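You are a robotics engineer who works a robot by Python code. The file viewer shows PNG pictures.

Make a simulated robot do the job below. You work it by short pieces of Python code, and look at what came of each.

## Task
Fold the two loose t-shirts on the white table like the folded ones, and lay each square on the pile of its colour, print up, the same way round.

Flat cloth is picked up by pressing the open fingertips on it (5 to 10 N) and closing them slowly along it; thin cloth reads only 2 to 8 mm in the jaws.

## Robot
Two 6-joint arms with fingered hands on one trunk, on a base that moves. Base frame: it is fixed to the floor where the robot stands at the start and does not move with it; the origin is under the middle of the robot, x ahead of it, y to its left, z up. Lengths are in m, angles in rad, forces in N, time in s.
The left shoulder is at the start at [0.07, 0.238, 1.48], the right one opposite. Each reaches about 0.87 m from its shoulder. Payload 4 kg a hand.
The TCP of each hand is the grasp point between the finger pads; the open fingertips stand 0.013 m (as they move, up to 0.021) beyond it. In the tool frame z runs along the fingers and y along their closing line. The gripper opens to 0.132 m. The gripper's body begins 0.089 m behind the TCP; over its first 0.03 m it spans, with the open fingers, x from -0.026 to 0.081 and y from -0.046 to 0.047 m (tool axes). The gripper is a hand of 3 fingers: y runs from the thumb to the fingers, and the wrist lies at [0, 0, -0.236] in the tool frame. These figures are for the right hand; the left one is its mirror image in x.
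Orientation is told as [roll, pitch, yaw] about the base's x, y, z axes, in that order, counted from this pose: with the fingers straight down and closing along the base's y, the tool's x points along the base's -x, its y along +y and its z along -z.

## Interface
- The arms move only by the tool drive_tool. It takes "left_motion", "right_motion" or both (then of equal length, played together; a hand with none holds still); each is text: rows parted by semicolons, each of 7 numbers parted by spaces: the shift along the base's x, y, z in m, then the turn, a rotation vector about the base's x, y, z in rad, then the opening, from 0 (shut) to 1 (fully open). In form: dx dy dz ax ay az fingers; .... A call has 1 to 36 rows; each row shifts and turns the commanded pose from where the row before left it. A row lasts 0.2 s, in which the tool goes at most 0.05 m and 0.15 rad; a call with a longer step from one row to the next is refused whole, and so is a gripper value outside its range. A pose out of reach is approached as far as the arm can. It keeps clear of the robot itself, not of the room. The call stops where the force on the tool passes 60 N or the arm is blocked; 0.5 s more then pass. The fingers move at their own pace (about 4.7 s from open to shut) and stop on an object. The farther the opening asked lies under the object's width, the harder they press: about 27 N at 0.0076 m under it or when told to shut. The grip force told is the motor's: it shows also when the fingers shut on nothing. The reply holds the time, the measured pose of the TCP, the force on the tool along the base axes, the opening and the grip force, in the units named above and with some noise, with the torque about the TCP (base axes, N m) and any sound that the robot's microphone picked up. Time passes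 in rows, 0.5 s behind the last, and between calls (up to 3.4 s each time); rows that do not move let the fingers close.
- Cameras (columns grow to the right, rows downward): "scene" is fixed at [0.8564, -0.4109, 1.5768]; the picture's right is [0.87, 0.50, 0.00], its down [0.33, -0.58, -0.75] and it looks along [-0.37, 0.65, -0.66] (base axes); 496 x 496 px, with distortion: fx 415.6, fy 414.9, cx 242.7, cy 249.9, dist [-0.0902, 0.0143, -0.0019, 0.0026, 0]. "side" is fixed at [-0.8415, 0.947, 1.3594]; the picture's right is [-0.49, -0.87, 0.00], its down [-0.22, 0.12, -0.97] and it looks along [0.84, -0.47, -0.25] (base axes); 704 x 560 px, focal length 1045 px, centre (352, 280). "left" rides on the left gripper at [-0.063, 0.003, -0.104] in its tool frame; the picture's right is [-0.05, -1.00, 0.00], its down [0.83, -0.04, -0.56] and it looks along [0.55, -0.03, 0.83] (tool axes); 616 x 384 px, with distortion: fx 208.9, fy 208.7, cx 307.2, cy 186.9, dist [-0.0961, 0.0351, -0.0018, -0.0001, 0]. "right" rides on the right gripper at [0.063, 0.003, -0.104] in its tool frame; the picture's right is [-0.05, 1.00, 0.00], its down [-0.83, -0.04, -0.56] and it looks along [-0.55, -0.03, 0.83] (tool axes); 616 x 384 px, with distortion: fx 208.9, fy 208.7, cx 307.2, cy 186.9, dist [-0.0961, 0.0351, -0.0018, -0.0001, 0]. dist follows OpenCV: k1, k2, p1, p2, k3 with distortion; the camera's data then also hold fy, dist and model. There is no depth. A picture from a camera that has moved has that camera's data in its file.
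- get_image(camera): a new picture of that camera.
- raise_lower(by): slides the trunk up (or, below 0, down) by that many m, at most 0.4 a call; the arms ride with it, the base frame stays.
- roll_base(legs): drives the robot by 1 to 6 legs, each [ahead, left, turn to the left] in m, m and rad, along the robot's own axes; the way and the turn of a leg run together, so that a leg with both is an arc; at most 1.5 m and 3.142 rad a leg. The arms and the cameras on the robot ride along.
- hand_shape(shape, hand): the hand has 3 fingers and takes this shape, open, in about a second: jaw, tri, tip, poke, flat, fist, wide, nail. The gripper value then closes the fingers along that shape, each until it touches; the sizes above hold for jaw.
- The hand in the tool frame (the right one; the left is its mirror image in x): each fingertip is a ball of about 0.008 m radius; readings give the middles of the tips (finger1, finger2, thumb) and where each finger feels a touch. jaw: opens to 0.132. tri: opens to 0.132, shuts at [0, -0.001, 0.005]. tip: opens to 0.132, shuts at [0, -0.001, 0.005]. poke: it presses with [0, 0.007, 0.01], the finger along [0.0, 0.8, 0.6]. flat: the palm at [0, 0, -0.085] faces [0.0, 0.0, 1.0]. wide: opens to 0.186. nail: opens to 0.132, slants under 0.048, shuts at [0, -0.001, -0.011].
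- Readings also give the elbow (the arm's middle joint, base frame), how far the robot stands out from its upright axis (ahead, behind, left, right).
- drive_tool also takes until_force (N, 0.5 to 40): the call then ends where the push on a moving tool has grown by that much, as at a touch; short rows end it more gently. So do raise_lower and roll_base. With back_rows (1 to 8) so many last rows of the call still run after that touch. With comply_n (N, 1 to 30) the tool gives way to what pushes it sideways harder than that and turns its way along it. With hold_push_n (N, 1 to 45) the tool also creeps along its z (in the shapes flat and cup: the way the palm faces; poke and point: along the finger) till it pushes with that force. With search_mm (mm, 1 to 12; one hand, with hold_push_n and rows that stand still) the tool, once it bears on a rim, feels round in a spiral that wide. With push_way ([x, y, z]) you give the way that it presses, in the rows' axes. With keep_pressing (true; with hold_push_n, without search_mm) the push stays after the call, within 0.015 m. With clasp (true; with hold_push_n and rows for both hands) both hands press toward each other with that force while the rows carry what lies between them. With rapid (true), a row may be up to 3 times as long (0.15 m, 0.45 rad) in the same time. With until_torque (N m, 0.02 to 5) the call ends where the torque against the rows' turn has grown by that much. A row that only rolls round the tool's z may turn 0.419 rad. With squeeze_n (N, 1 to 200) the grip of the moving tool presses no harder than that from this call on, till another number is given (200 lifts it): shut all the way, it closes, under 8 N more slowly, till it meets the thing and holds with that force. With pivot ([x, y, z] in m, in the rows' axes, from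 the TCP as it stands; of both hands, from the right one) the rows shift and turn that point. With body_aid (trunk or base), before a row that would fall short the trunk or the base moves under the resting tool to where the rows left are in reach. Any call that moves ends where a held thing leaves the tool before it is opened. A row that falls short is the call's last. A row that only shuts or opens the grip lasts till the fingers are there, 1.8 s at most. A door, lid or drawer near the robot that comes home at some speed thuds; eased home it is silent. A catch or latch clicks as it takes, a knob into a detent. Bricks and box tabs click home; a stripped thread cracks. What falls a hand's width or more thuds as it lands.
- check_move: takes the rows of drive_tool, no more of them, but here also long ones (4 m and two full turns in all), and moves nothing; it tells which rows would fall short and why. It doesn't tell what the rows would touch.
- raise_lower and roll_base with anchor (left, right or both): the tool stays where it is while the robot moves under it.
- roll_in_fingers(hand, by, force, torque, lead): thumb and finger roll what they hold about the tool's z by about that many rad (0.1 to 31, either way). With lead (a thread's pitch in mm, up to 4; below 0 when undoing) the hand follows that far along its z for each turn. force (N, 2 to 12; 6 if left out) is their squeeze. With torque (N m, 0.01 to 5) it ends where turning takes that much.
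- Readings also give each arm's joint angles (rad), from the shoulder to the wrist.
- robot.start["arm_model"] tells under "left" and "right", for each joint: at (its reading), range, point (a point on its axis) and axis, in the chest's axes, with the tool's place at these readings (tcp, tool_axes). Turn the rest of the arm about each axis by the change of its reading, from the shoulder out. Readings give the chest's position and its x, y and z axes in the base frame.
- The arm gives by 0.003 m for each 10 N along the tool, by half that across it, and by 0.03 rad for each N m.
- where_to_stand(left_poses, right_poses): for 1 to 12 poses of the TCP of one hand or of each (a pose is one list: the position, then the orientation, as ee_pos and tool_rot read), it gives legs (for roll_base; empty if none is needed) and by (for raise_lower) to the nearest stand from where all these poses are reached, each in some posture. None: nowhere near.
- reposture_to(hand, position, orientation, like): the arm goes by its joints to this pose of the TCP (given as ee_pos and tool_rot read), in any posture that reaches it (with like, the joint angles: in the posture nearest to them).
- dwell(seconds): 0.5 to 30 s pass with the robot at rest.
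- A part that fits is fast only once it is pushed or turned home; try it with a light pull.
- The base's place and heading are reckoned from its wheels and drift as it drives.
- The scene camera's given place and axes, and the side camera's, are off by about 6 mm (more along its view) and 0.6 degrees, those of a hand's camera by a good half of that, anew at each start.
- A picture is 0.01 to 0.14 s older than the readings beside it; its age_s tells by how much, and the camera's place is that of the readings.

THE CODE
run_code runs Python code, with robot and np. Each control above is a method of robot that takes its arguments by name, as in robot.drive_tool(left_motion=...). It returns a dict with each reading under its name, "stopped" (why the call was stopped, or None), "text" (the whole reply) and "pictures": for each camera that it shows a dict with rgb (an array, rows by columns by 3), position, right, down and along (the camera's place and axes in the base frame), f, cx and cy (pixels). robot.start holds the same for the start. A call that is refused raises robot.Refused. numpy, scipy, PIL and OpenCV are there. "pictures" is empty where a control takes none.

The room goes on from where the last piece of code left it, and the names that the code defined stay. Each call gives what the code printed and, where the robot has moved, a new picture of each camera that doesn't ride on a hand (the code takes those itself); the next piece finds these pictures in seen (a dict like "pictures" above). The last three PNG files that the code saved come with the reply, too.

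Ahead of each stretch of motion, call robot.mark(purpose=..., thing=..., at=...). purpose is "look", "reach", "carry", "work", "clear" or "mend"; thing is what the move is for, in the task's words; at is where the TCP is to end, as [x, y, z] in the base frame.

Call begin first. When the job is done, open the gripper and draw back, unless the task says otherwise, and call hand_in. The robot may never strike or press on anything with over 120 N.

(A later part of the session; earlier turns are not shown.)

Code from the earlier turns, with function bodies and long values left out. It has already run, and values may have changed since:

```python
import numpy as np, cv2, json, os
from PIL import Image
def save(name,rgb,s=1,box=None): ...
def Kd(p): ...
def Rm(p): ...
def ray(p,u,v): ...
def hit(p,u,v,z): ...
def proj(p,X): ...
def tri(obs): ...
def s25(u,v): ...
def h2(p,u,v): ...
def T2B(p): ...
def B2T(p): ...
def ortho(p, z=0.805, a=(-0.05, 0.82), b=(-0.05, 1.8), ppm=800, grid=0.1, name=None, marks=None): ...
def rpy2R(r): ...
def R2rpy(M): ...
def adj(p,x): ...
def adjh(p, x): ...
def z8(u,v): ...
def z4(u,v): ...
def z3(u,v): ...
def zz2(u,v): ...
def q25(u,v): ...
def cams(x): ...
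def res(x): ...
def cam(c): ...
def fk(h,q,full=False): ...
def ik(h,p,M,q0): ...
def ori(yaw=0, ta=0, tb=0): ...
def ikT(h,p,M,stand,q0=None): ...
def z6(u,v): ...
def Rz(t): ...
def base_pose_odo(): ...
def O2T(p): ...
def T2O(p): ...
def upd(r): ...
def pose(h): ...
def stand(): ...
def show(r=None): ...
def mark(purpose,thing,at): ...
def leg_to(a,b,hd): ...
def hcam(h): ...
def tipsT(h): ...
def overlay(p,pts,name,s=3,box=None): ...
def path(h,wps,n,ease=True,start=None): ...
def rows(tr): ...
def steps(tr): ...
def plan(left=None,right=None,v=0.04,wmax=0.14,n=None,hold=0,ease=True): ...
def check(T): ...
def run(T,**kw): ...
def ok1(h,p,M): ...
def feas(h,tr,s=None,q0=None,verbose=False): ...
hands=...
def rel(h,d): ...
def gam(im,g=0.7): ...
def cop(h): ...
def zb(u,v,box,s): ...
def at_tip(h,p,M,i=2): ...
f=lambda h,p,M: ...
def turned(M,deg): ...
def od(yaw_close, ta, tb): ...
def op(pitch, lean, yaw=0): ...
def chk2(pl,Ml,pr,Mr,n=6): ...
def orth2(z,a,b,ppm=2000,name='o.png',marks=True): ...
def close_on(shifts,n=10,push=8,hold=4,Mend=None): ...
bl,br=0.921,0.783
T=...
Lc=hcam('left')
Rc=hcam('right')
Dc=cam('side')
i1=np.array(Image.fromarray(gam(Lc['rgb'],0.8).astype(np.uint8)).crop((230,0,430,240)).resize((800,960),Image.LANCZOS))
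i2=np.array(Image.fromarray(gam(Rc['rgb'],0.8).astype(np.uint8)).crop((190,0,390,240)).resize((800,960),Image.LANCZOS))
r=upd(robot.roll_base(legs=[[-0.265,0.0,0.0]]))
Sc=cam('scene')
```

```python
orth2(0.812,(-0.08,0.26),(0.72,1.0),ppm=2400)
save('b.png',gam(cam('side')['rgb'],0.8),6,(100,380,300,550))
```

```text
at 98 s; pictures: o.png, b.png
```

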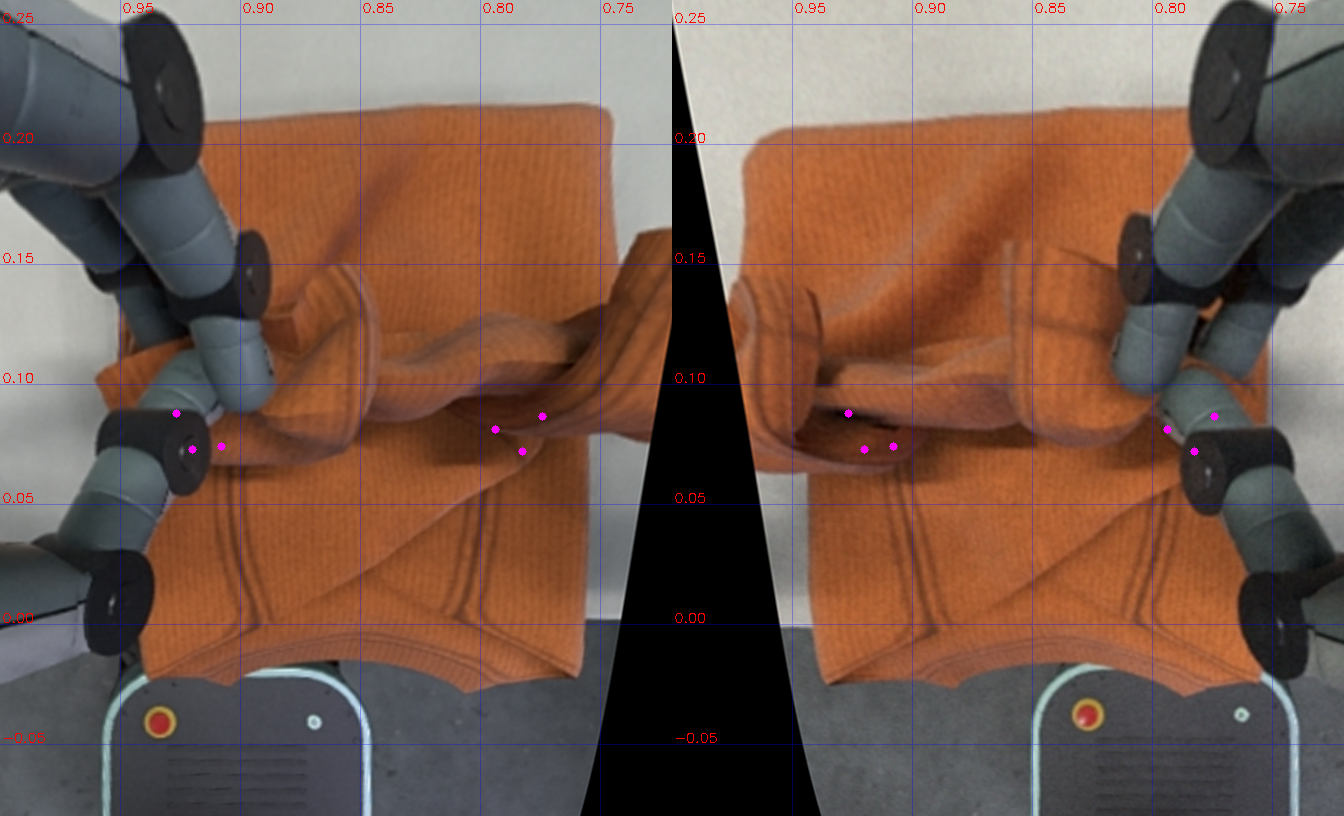

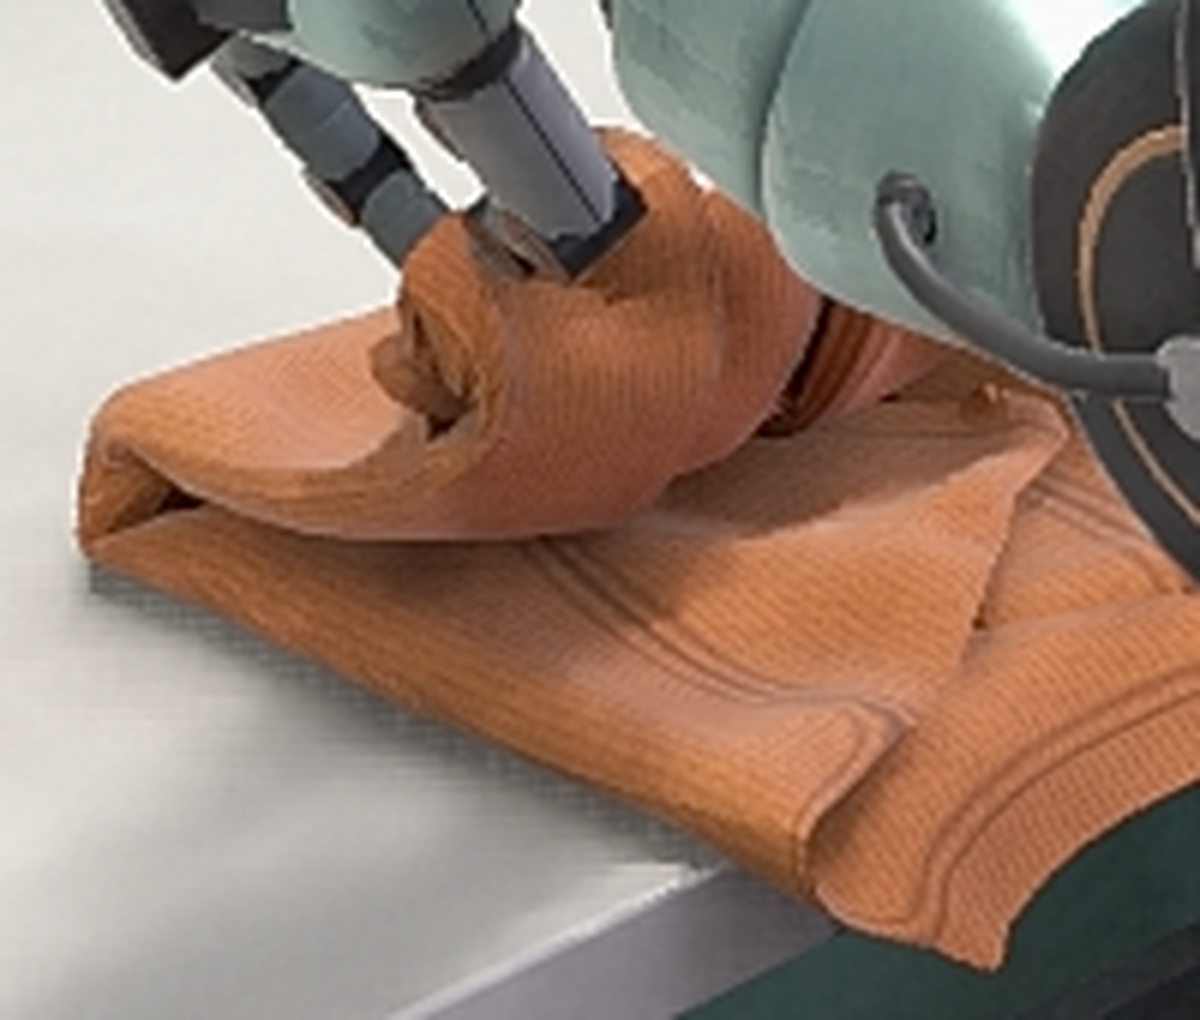

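```python
T=plan(left=[([0.048,0.921,0.875],op(24,-35),0,1),([0.022,0.922,0.838],op(33,-37),0,1)],right=[([0.046,0.779,0.875],op(24,35),0,1),([0.016,0.777,0.838],op(33,37),0,1)],n=9)
for h in T: feas(h,T[h])
r=check(T)
if 'fall short' not in r['text']:
    r=run(T);hands(s=1.5);orth2(0.815,(-0.08,0.26),(0.72,1.0),ppm=2400,marks=False)
```

```text
left max err 0.000  body margin 0.051  wrist margin 0.42  elbow min 1.73  elbow z min 1.03
right max err 0.000  body margin -0.004  wrist margin 0.42  elbow min 1.71  elbow z min 1.03
9 rows: every row is in reach
left fingertips at the last pose, as now bent (base frame): [[0.181, 0.531, 0.844], [0.192, 0.553, 0.834], [0.178, 0.542, 0.838]]
right fingertips at the last pose, as now bent (base frame): [[0.222, 0.415, 0.846], [0.238, 0.401, 0.834], [0.22, 0.402, 0.836]]
left [0.022 0.922 0.839] rpy [  39.  -30. -112.] w 0.0048 gf 26.5 F [-0.133 -1.863 -1.   ]
right [0.016 0.776 0.838] rpy [ 39.  30. -68.] w 0.0061 gf 27.0 F [ 0.094 -0.034  0.3  ]
stand [-0.421  0.847 -0.578  1.35 ] t 100.7
at 101 s; pictures: scene, side, h.png, o.png
```

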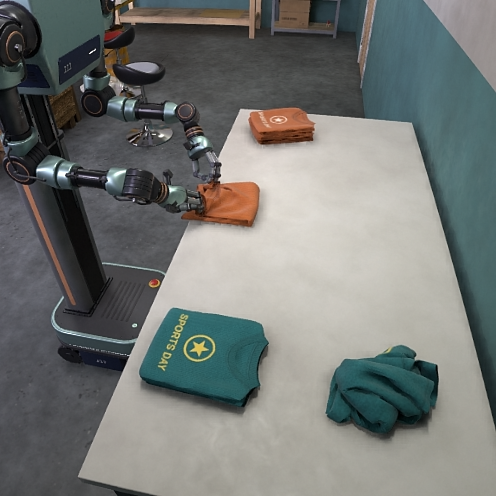

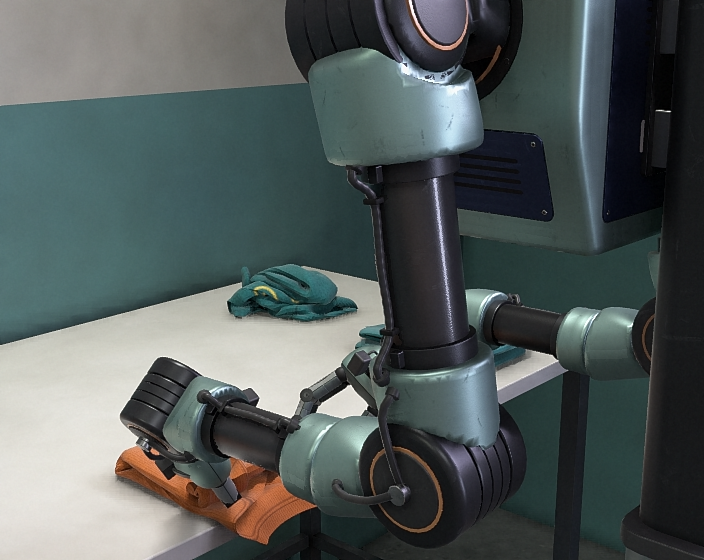

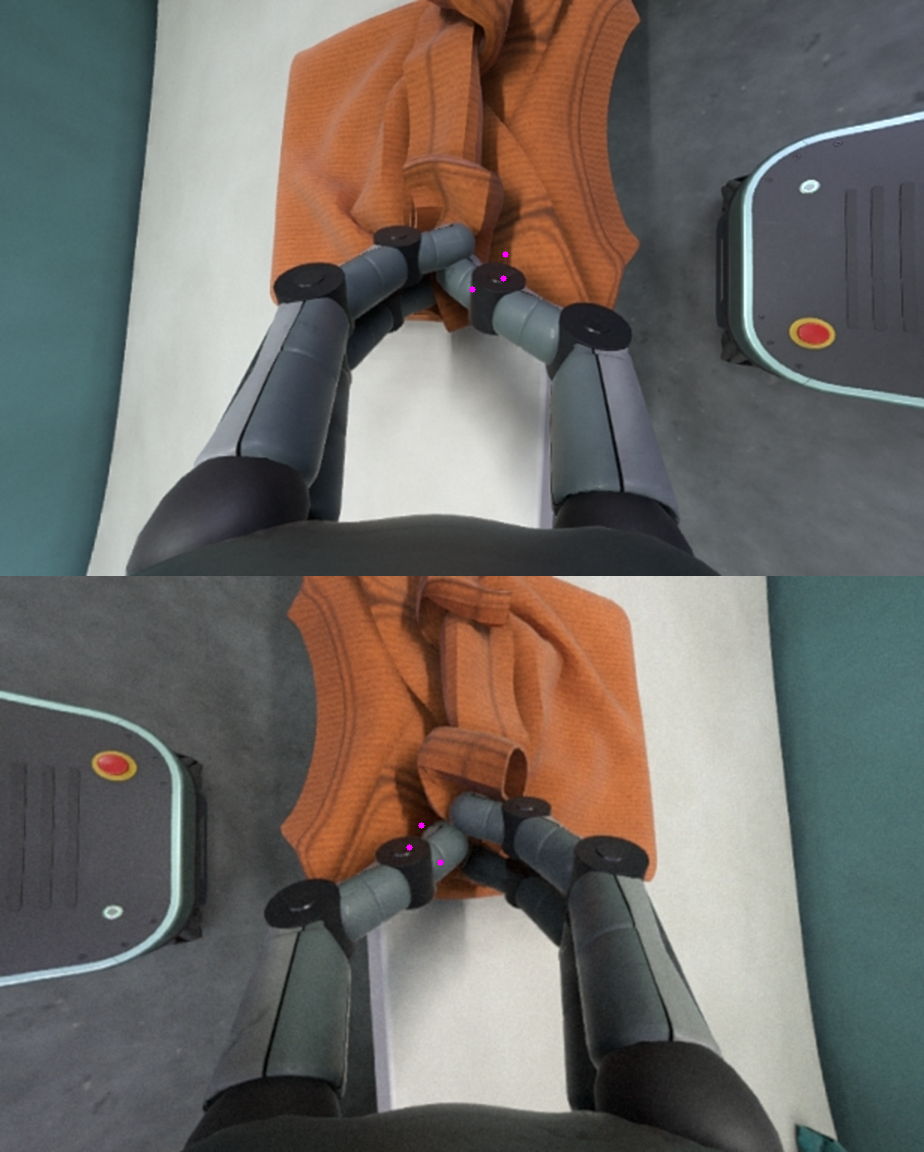

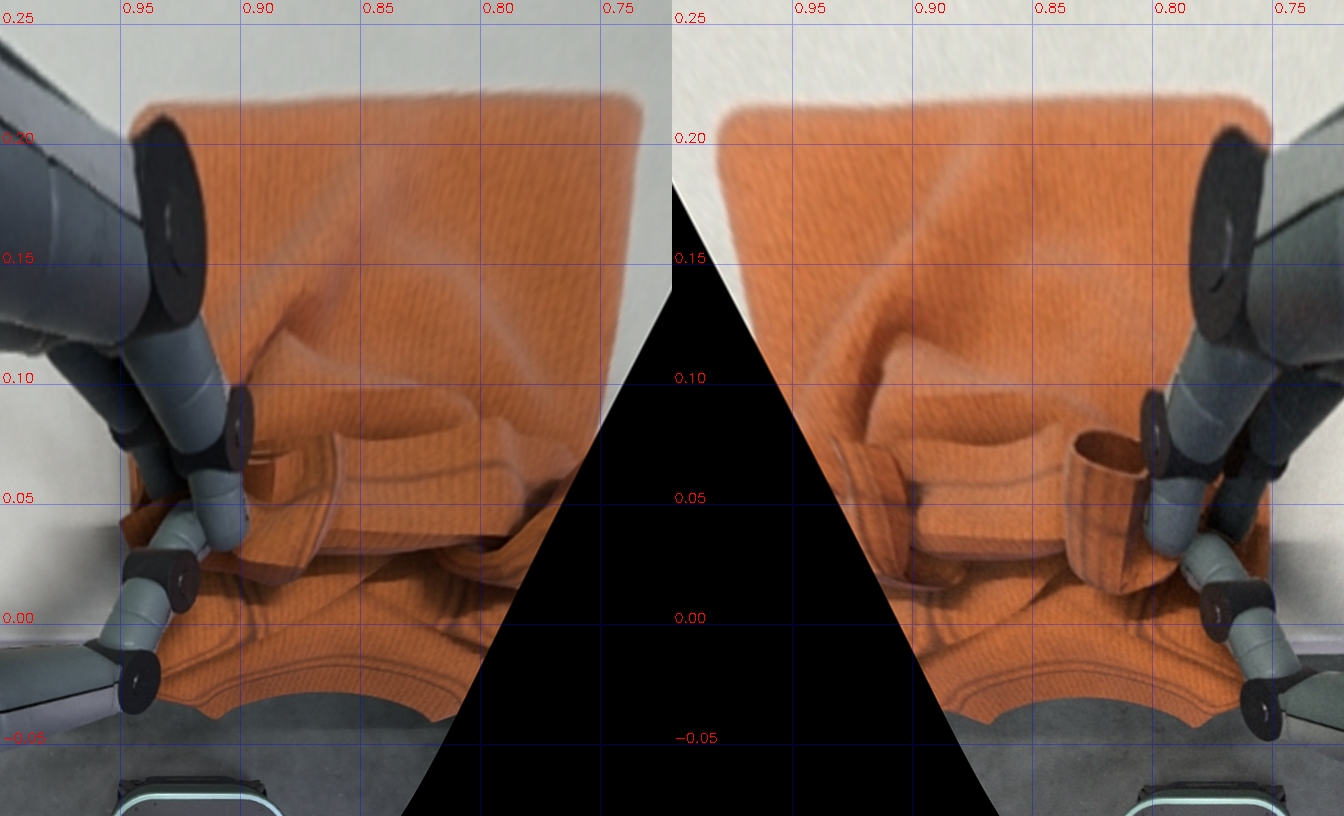

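```python
mark('clear','orange t-shirt',[0.005,0.925,0.855])
T=plan(left=[(rel('left',[-0.008,0.001,0]),None,0,2),(rel('left',[-0.016,0.004,0.018]),op(25,-35),0.05,9)],right=[(rel('right',[-0.008,-0.001,0]),None,0,2),(rel('right',[-0.014,-0.004,0.018]),op(25,36),0.05,9)],n=11,ease=False)
r=check(T)
if 'fall short' not in r['text']:
    r=run(T);hands(s=2);orth2(0.82,(-0.08,0.26),(0.72,1.0),ppm=2400,marks=False)
```

```text
11 rows: every row is in reach
left fingertips at the last pose, as now bent (base frame): [[0.166, 0.53, 0.862], [0.175, 0.551, 0.851], [0.162, 0.54, 0.856]]
right fingertips at the last pose, as now bent (base frame): [[0.211, 0.407, 0.863], [0.225, 0.392, 0.85], [0.208, 0.394, 0.855]]
left [0.006 0.926 0.856] rpy [  30.  -31. -107.] w 0.0495 gf 0.1 F [-0.604 -1.696 -1.2  ]
right [0.002 0.773 0.856] rpy [ 30.  32. -73.] w 0.0486 gf 0.1 F [-0.121  0.256  0.2  ]
stand [-0.421  0.847 -0.578  1.35 ] t 103.5
at 103 s; pictures: scene, side, h.png, o.png
```

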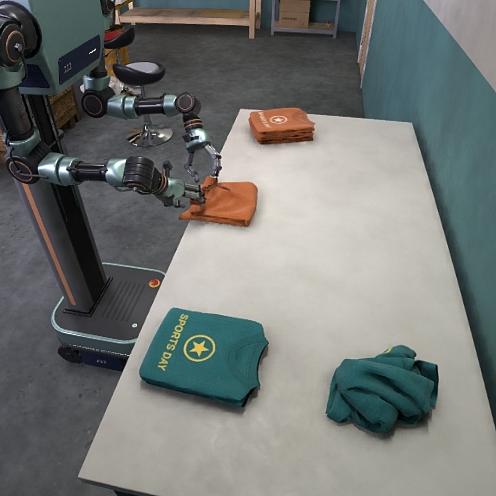

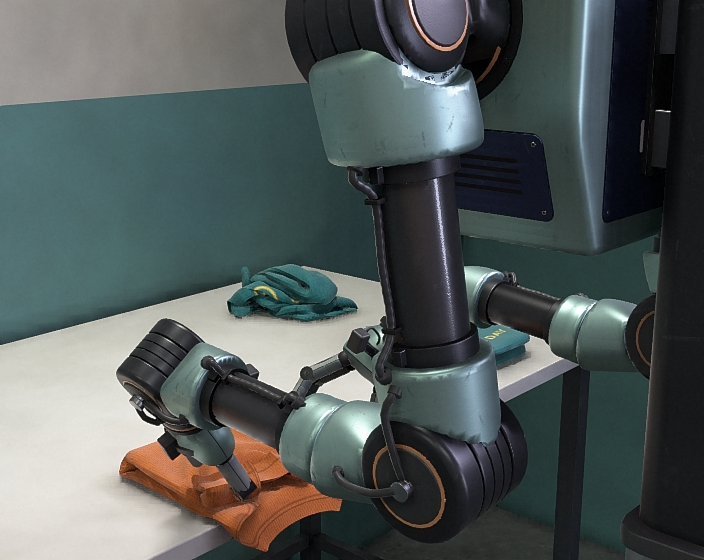

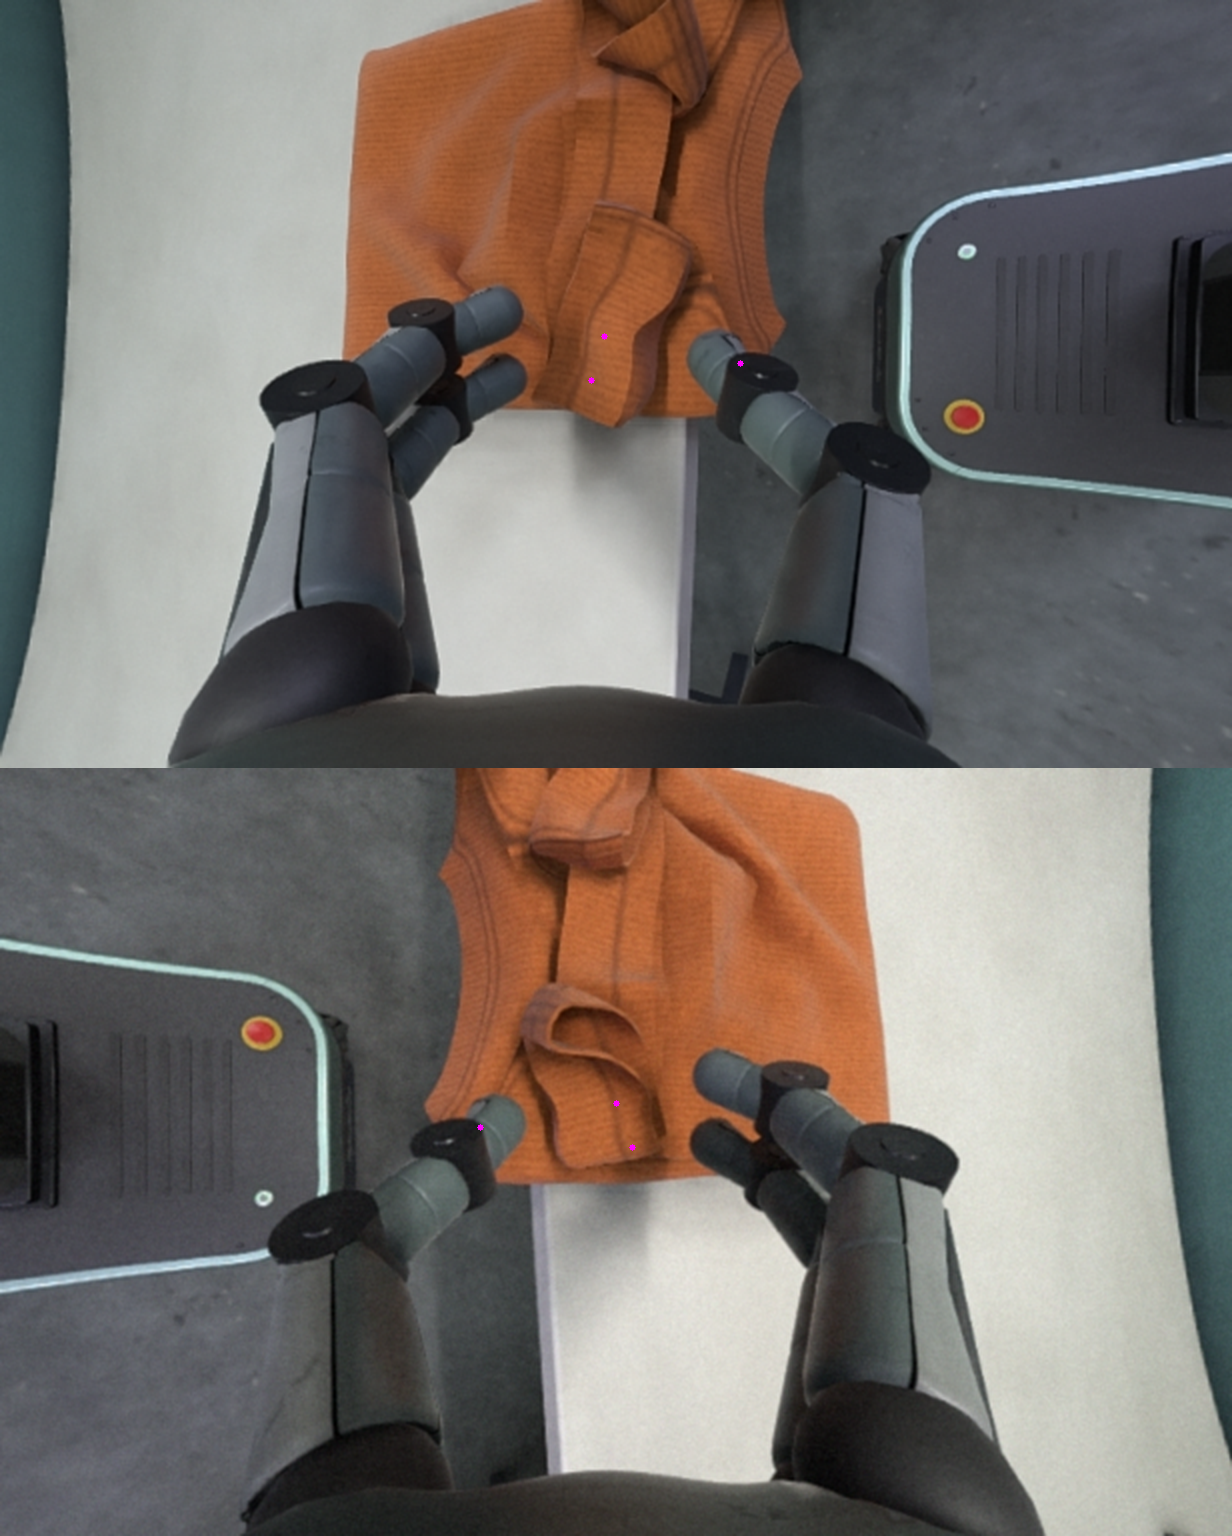

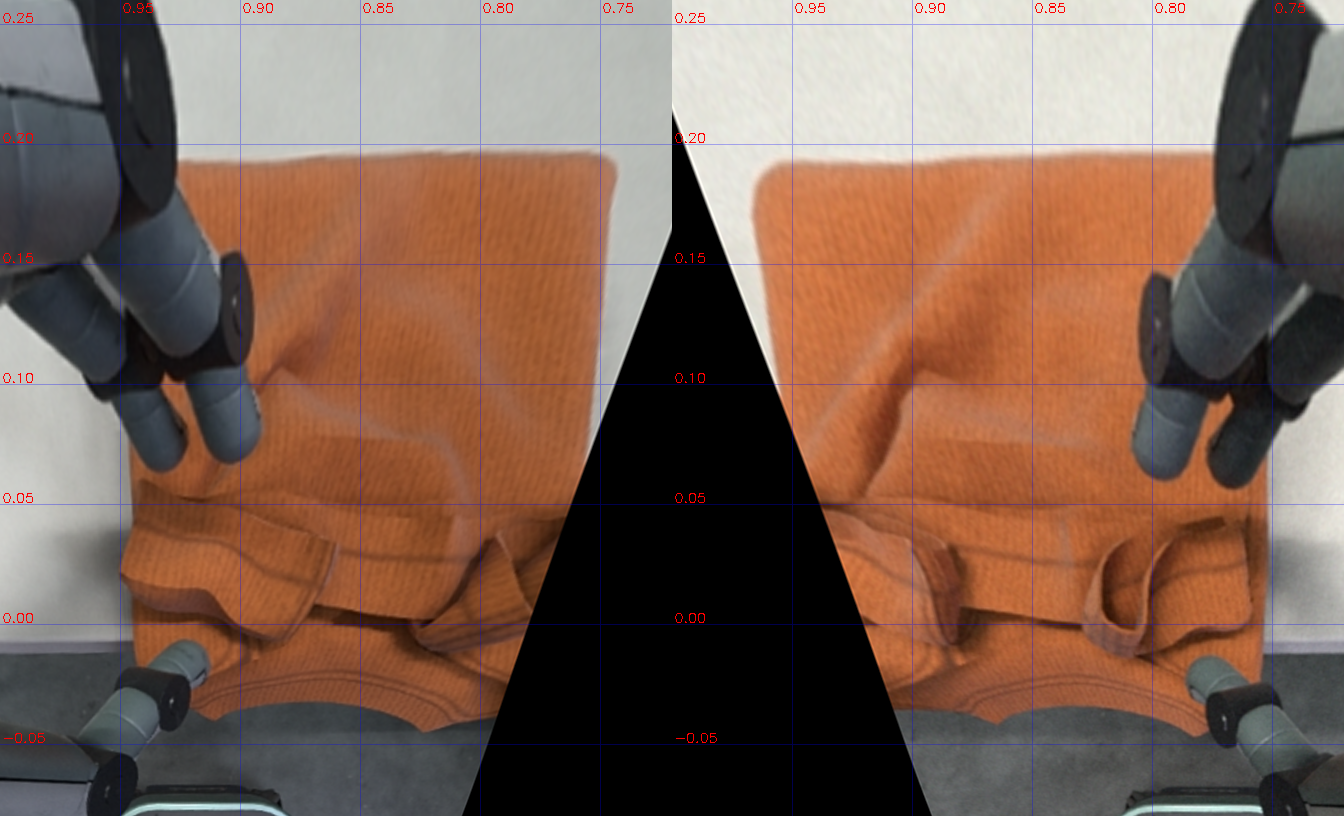

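```python
def sweep(cams_,a,b,zs,ppm=1000,win=11):
    cost=[]
    for z in zs:
        I=[cv2.cvtColor(ortho(p,z=z,a=a,b=b,ppm=ppm,grid=0),cv2.COLOR_RGB2GRAY).astype(np.float32) for p in cams_]
        I=[cv2.GaussianBlur(i,(0,0),1.0) for i in I]
        g=lambda x:cv2.GaussianBlur(x,(0,0),win/2.5)
        N=[i-g(i) for i in I];c=0;k=0
        for i in range(len(N)):
            for j in range(i):
                c=c+g(N[i]*N[j])/np.sqrt((g(N[i]**2)+1)*(g(N[j]**2)+1));k+=1
        cost.append(g(c/k))
    cost=np.array(cost);return np.array(zs)[cost.argmax(0)],cost.max(0)
Lc,Rc=hcam('left'),hcam('right')
Z,Q=sweep([Lc,Rc],(-0.06,0.22),(0.74,0.96),np.arange(0.78,0.87,0.002))
for i,a in enumerate(np.arange(0.21,-0.05,-0.01)):
    y=int((0.22-a)*1000);print('%.2f'%a,' '.join(('%3d'%round((Z[y,x]-0.8)*1000)) if Q[y,x]>0.3 else '  .' for x in range(5,220,10)))
print('b   ',' '.join('%3d'%round((0.96-x/1000)*100) for x in range(5,220,10)))
save('b.png',gam(cam('side')['rgb'],0.8),6,(110,410,350,560))
```

```text
0.21  -4   .   .   .  10  10  12  14  14  12  12  14  14  14  12  12  12  14   .   .   .   4
0.20   .   .  46   .  16  16  18  20  20  18  18  18  20  18  18  18  18  20   .   .   .   4
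0.19  44   .  66   .  22  22  22  24  24  24  24  24  24  24  24  24  24  26   .  62   .  22
0.18   .  66  66  66  30  28  28  28  28  28  30  30  28  28  30  30  30  32  64  64  24  24
0.17  30  66  68  68  36  36  34  32  32  34  36  36  34  38  38  38  38  38  64  64  64  24
0.16  32  32  68  68  42  42  40  36  36  38  40  40  46  42  44  44  44  44  64  64  64  22
0.15  24  68  68  66  48  48  46  42  40  42  44  46  52  46  50  50  48  48  64  64  64  10
0.14  26  26  66  66  66  52  52  48  60  38  50  50  56  52  54  56  52  64  64  64  64   .
0.13  30  30  64  64  64  56  58  66  36  38  54  58  58  64  60  60  56  48  62  62  48   .
0.12  32  32  62  60   4   8  62  62  36  32  60  62  64  68  66  64  58  58  58  58  28  28
0.11 -14 -14  14  60  60   .  64  68  24  26  66  68  68  68  68   .   .  58  58  58  18  30
0.10  -6  40  40  54  56  56  36  36  28  54  20  20  46  68  68  28  50  50  58  36  34   6
0.09  -6  -6   .   6   4  68  34  32  28  26   .   .   .   .   .  68  66 -14 -14  36  36   8
0.08  -2  28  40   8   8  66  66  34  34  28  54  54   .   .  16  64  64  64 -16  36  12 -14
0.07   .  28  40  40  26 -14 -14  34  36  36  36  32   4   .  18  64  62  38  36  36  26   0
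0.06   .  30 -10  40  26  28  32  34  36  44  42  10  16   .  -8  58  58  38  38  38  26   .
0.05   .  22  -6  -6  52   . -16  66  38  36  30  20  18  32   .  58  58  36  18  18  18   .
0.04   6   .   2   .  14  42 -20  36  40  36  34  32  30   .  28  30  14  34  28  16  14   .
0.03   2   2   4   .  42  44  44  44  42  42  32  34  30  38  32  32  14  14   .  -6  12  10
0.02   2   4   .   .   . -16  36  40   .  30  32  34  38  38  32  32  12  40   8   8   8   .
0.01   .   6   .   .  30  32  36  64   .  30  30  32  28 -20  52  54  40  40  -8 -14   2   .
-0.00   .   .   .   .  32  32  36  36  16  30  28  28  20  52  52  52  38   2  -2 -10   .   .
-0.01 -10  -8  -8 -20 -12  22   8   8  14  14  24  18  10  10   8   8  38   6   . -12 -14 -14
-0.02   .   .   . -18  10   2  -4  28 -20 -20 -20   4   2   0   0   8   6   6   .   . -14 -14
-0.03   .   . -18  10  10   .   .  22  30 -20 -20  -4 -10 -14 -16 -18   6   6   6   .   .   .
-0.04   .   .   0   .   . -20  10  20  30  44  48  -2 -10 -14 -16 -20 -20   .   6  -6   .   .
b     96  94  94  92  91  90  90  88  88  86  86  84  84  82  82  80  80  78  77  76  76  74
at 103 s; pictures: b.png
```

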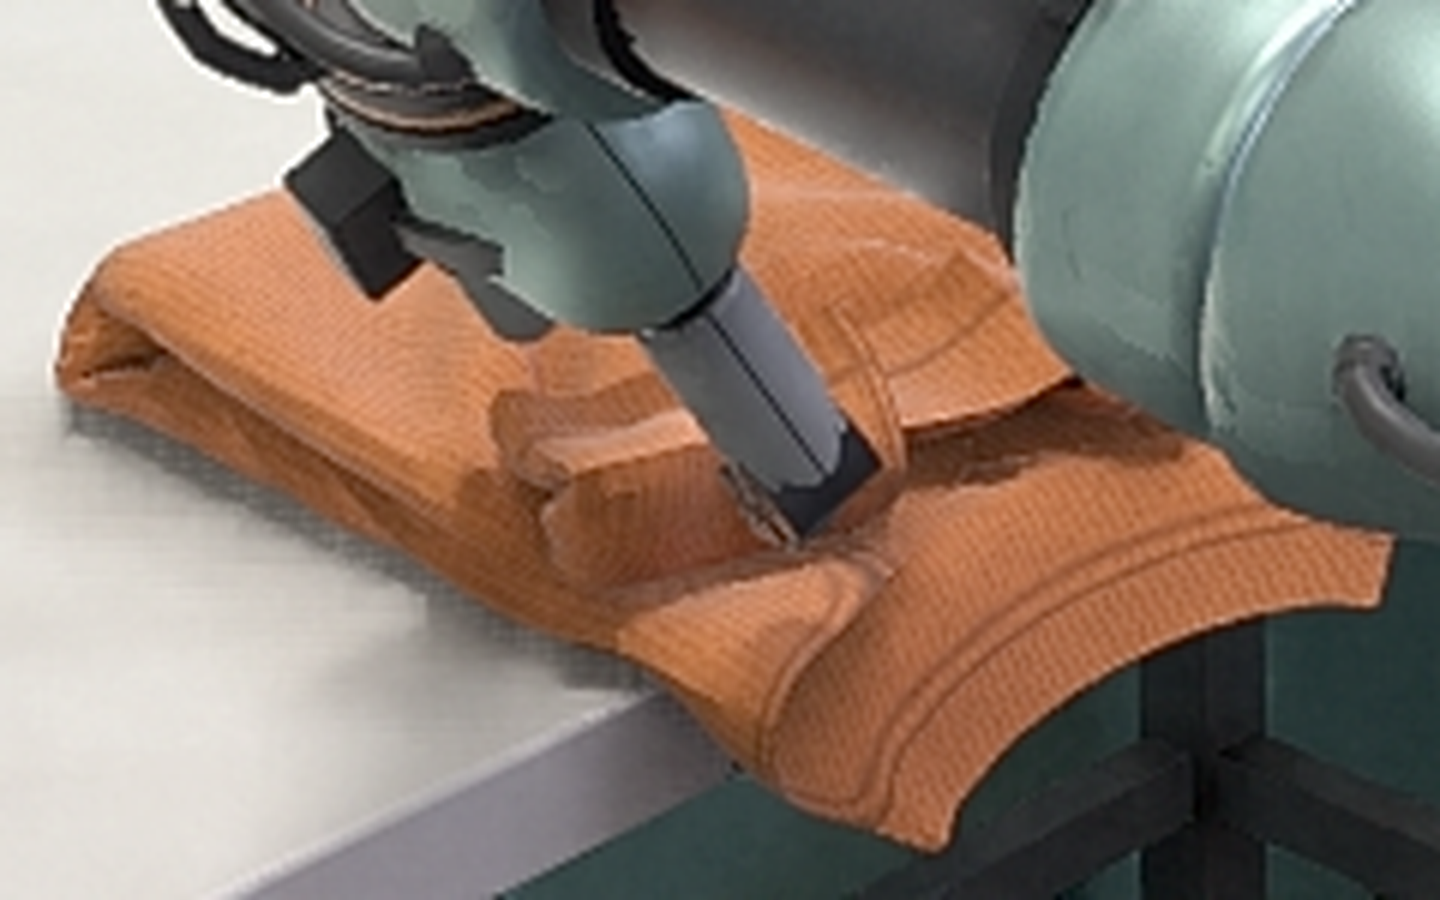

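```python
def tip_off(w,i):
    return np.array([0,(w/2+0.0083)*(-1 if i==2 else 1),0.004 if i==2 else 0.005])
def fp(p,M,w,i=0): return np.array(p,float)-M@tip_off(w,i)
ML=op(-7,-33);MR=op(-7,33);w=0.085;bc=0.85
def stroke(sg,M,M0):
    return [(fp([0.065,bc+sg*0.068,0.868],M0,0.07),M0,0.07,1.2),(fp([0.085,bc+sg*0.062,0.85],M,w),M,w,1.2),(fp([0.075,bc+sg*0.06,0.836],M,w),M,w,0.6),(fp([0.04,bc+sg*0.06,0.833],M,w),M,w,1),(fp([0.0,bc+sg*0.062,0.832],M,w),M,w,1.1),(fp([-0.04,bc+sg*0.064,0.826],M,w),M,w,1.1),(fp([-0.06,bc+sg*0.066,0.85],M,w),M,w,0.7)]
T=plan(left=stroke(1,ML,op(8,-34)),right=stroke(-1,MR,op(8,35)),n=28,ease=False)
for h in T: feas(h,T[h])
r=check(T)
if 'fall short' not in r['text']:
    mark('work','orange t-shirt',T['left'][-1][0])
    r=run(T);hands(s=2);orth2(0.82,(-0.1,0.26),(0.72,1.0),ppm=2400,marks=False)
```

```text
left max err 0.000  body margin -0.004  wrist margin 0.17  elbow min 1.49  elbow z min 1.03
right max err 0.000  body margin -0.067  wrist margin 0.15  elbow min 1.47  elbow z min 1.03
28 rows: right hand would fall short: row 25, 26, 27, 28 (row 25: the arm would meet the robot's body; short by 0.005 m and 0.0 rad; the last pose is in reach with the trunk moved by 0.05 m; with body_aid the robot looks for a place from which the rows are in reach)
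left fingertips at the last pose, as now bent (base frame): [[0.093, 0.494, 0.859], [0.085, 0.512, 0.846], [0.026, 0.481, 0.862]]
right fingertips at the last pose, as now bent (base frame): [[0.13, 0.388, 0.859], [0.135, 0.368, 0.846], [0.07, 0.356, 0.861]]
at 103 s; pictures: scene, side
```

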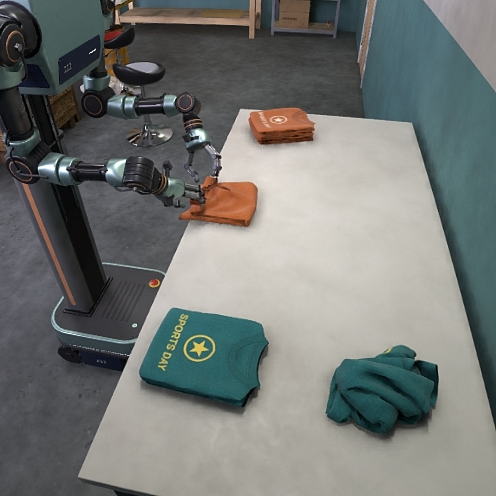

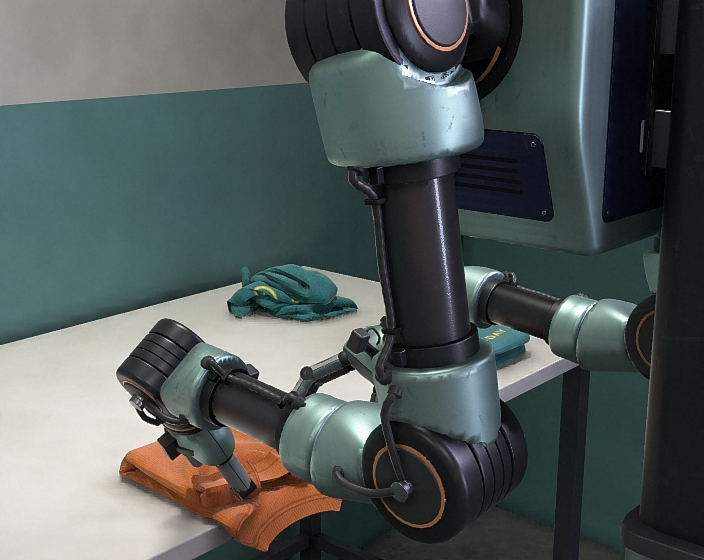

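```python
def stroke(sg):
    M0=op(8,-sg*35);M=op(-7,-sg*33);M2=op(-5,-sg*37);M3=op(0,-sg*41)
    return [(fp([0.065,bc+sg*0.068,0.868],M0,0.07),M0,0.07,1.2),(fp([0.085,bc+sg*0.062,0.85],M,w),M,w,1.2),(fp([0.075,bc+sg*0.06,0.836],M,w),M,w,0.6),(fp([0.04,bc+sg*0.06,0.833],M,w),M,w,1),(fp([0.0,bc+sg*0.062,0.832],M2,w),M2,w,1.1),(fp([-0.04,bc+sg*0.066,0.827],M2,w),M2,w,1.1),(fp([-0.06,bc+sg*0.07,0.85],M3,w),M3,w,0.7)]
T=plan(left=stroke(1),right=stroke(-1),n=28,ease=False)
r=check(T)
if 'fall short' not in r['text']:
    mark('work','orange t-shirt',T['left'][-1][0])
    r=run(T);hands(s=2);orth2(0.815,(-0.1,0.26),(0.72,1.0),ppm=2400,marks=False)
```

```text
28 rows: every row is in reach
left fingertips at the last pose, as now bent (base frame): [[0.091, 0.499, 0.858], [0.084, 0.516, 0.842], [0.024, 0.485, 0.851]]
right fingertips at the last pose, as now bent (base frame): [[0.131, 0.383, 0.858], [0.137, 0.366, 0.842], [0.071, 0.351, 0.851]]
left [-0.11   0.924  0.854] rpy [ -0. -41. -90.] w 0.0838 gf 0.0 F [-0.321 -1.796 -1.3  ]
right [-0.111  0.776  0.854] rpy [ -0.  41. -90.] w 0.0849 gf 0.0 F [-0.316  0.006 -0.1  ]
stand [-0.421  0.847 -0.578  1.35 ] t 109.6
at 110 s; pictures: scene, side, h.png, o.png
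```

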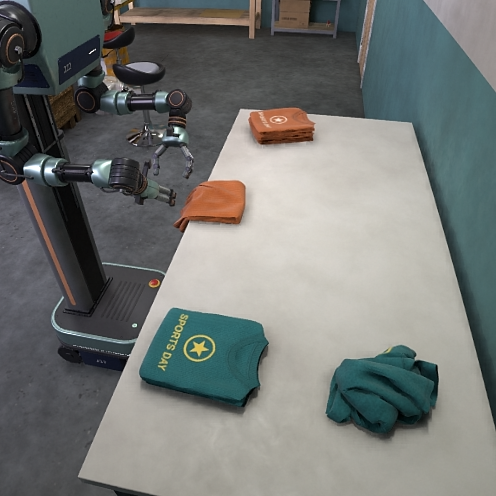

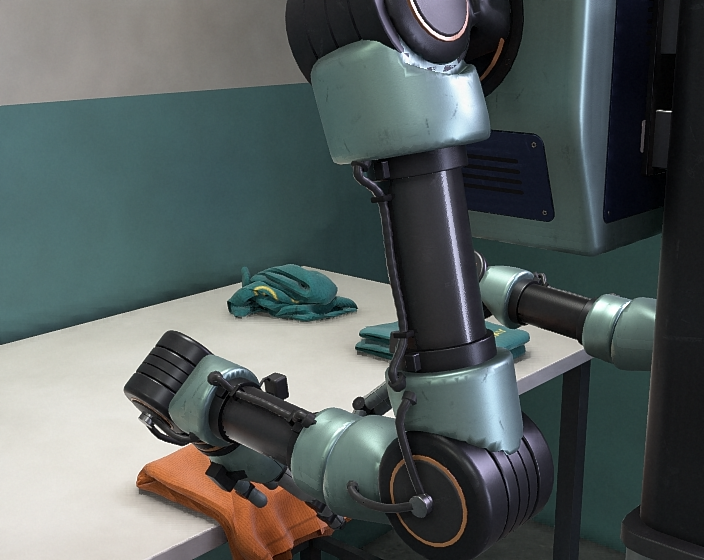

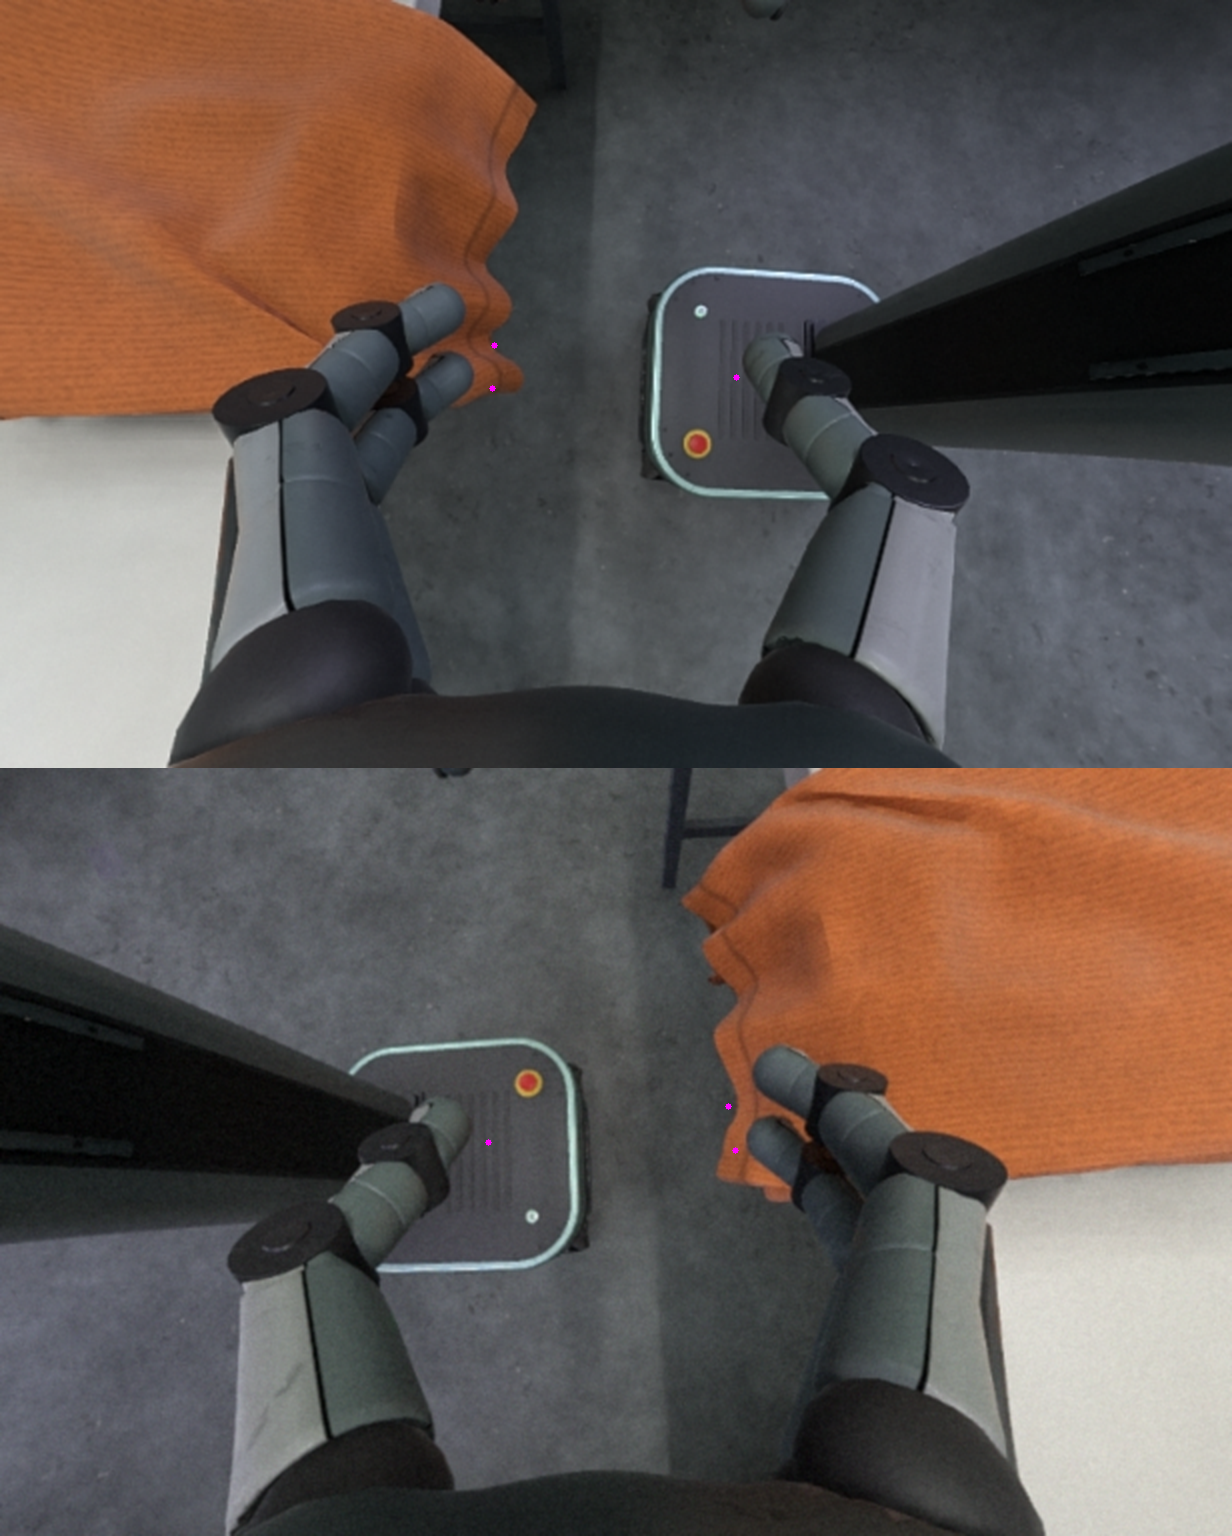

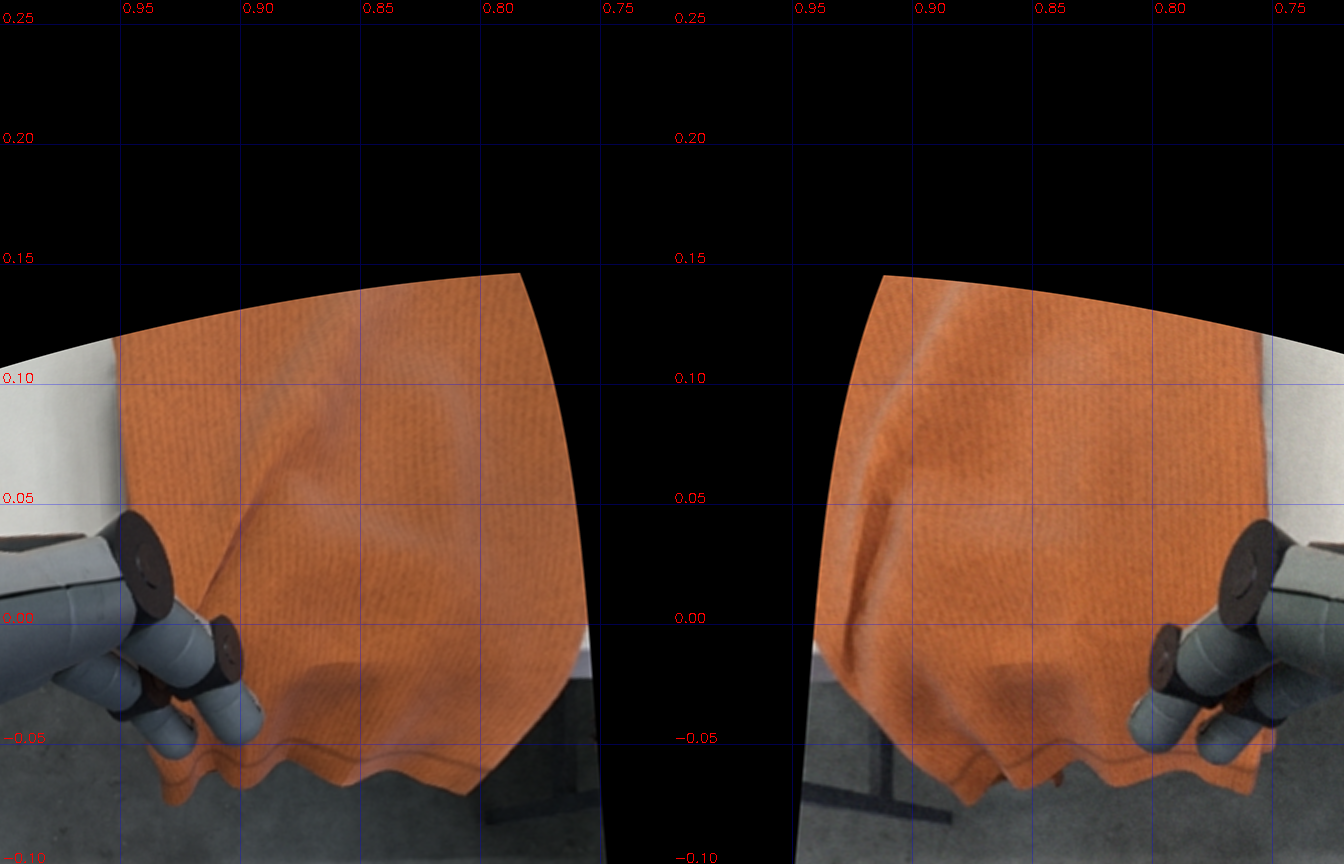

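```python
Lc,Rc,Sc,Dc=hcam('left'),hcam('right'),cam('scene'),cam('side')
for n,(l,r_) in {'hem right corner':((536,104),(718,1175-768)),'hem left corner':((522,385),(683,903-768)),'wave1':((516,213),(716,1032-768)),'wave2':((512,305),(703,940-768))}.items():
    X,e=tri([(Lc,*zz2(*l)),(Rc,*zz2(*r_))]);print(n,B2T(X),e)
save('a.png',gam(Sc['rgb'],0.7),12,(165,170,255,240))
save('b.png',gam(Dc['rgb'],0.7),6,(130,430,360,560))
i1=np.array(Image.fromarray(gam(Lc['rgb'],0.7).astype(np.uint8)).crop((130,0,300,220)).resize((765,990),Image.LANCZOS))
i2=np.array(Image.fromarray(gam(Rc['rgb'],0.7).astype(np.uint8)).crop((320,0,490,220)).resize((765,990),Image.LANCZOS))
Image.fromarray(np.hstack([i1,i2])).save('c.png')
```

```text
hem right corner [-0.06   0.762  0.763] [0.0002, 0.0002]
hem left corner [-0.064  0.924  0.751] [0.0, 0.0]
wave1 [-0.056  0.835  0.77 ] [0.0003, 0.0003]
wave2 [-0.059  0.886  0.772] [0.0004, 0.0004]
at 110 s; pictures: a.png, b.png, c.png
```

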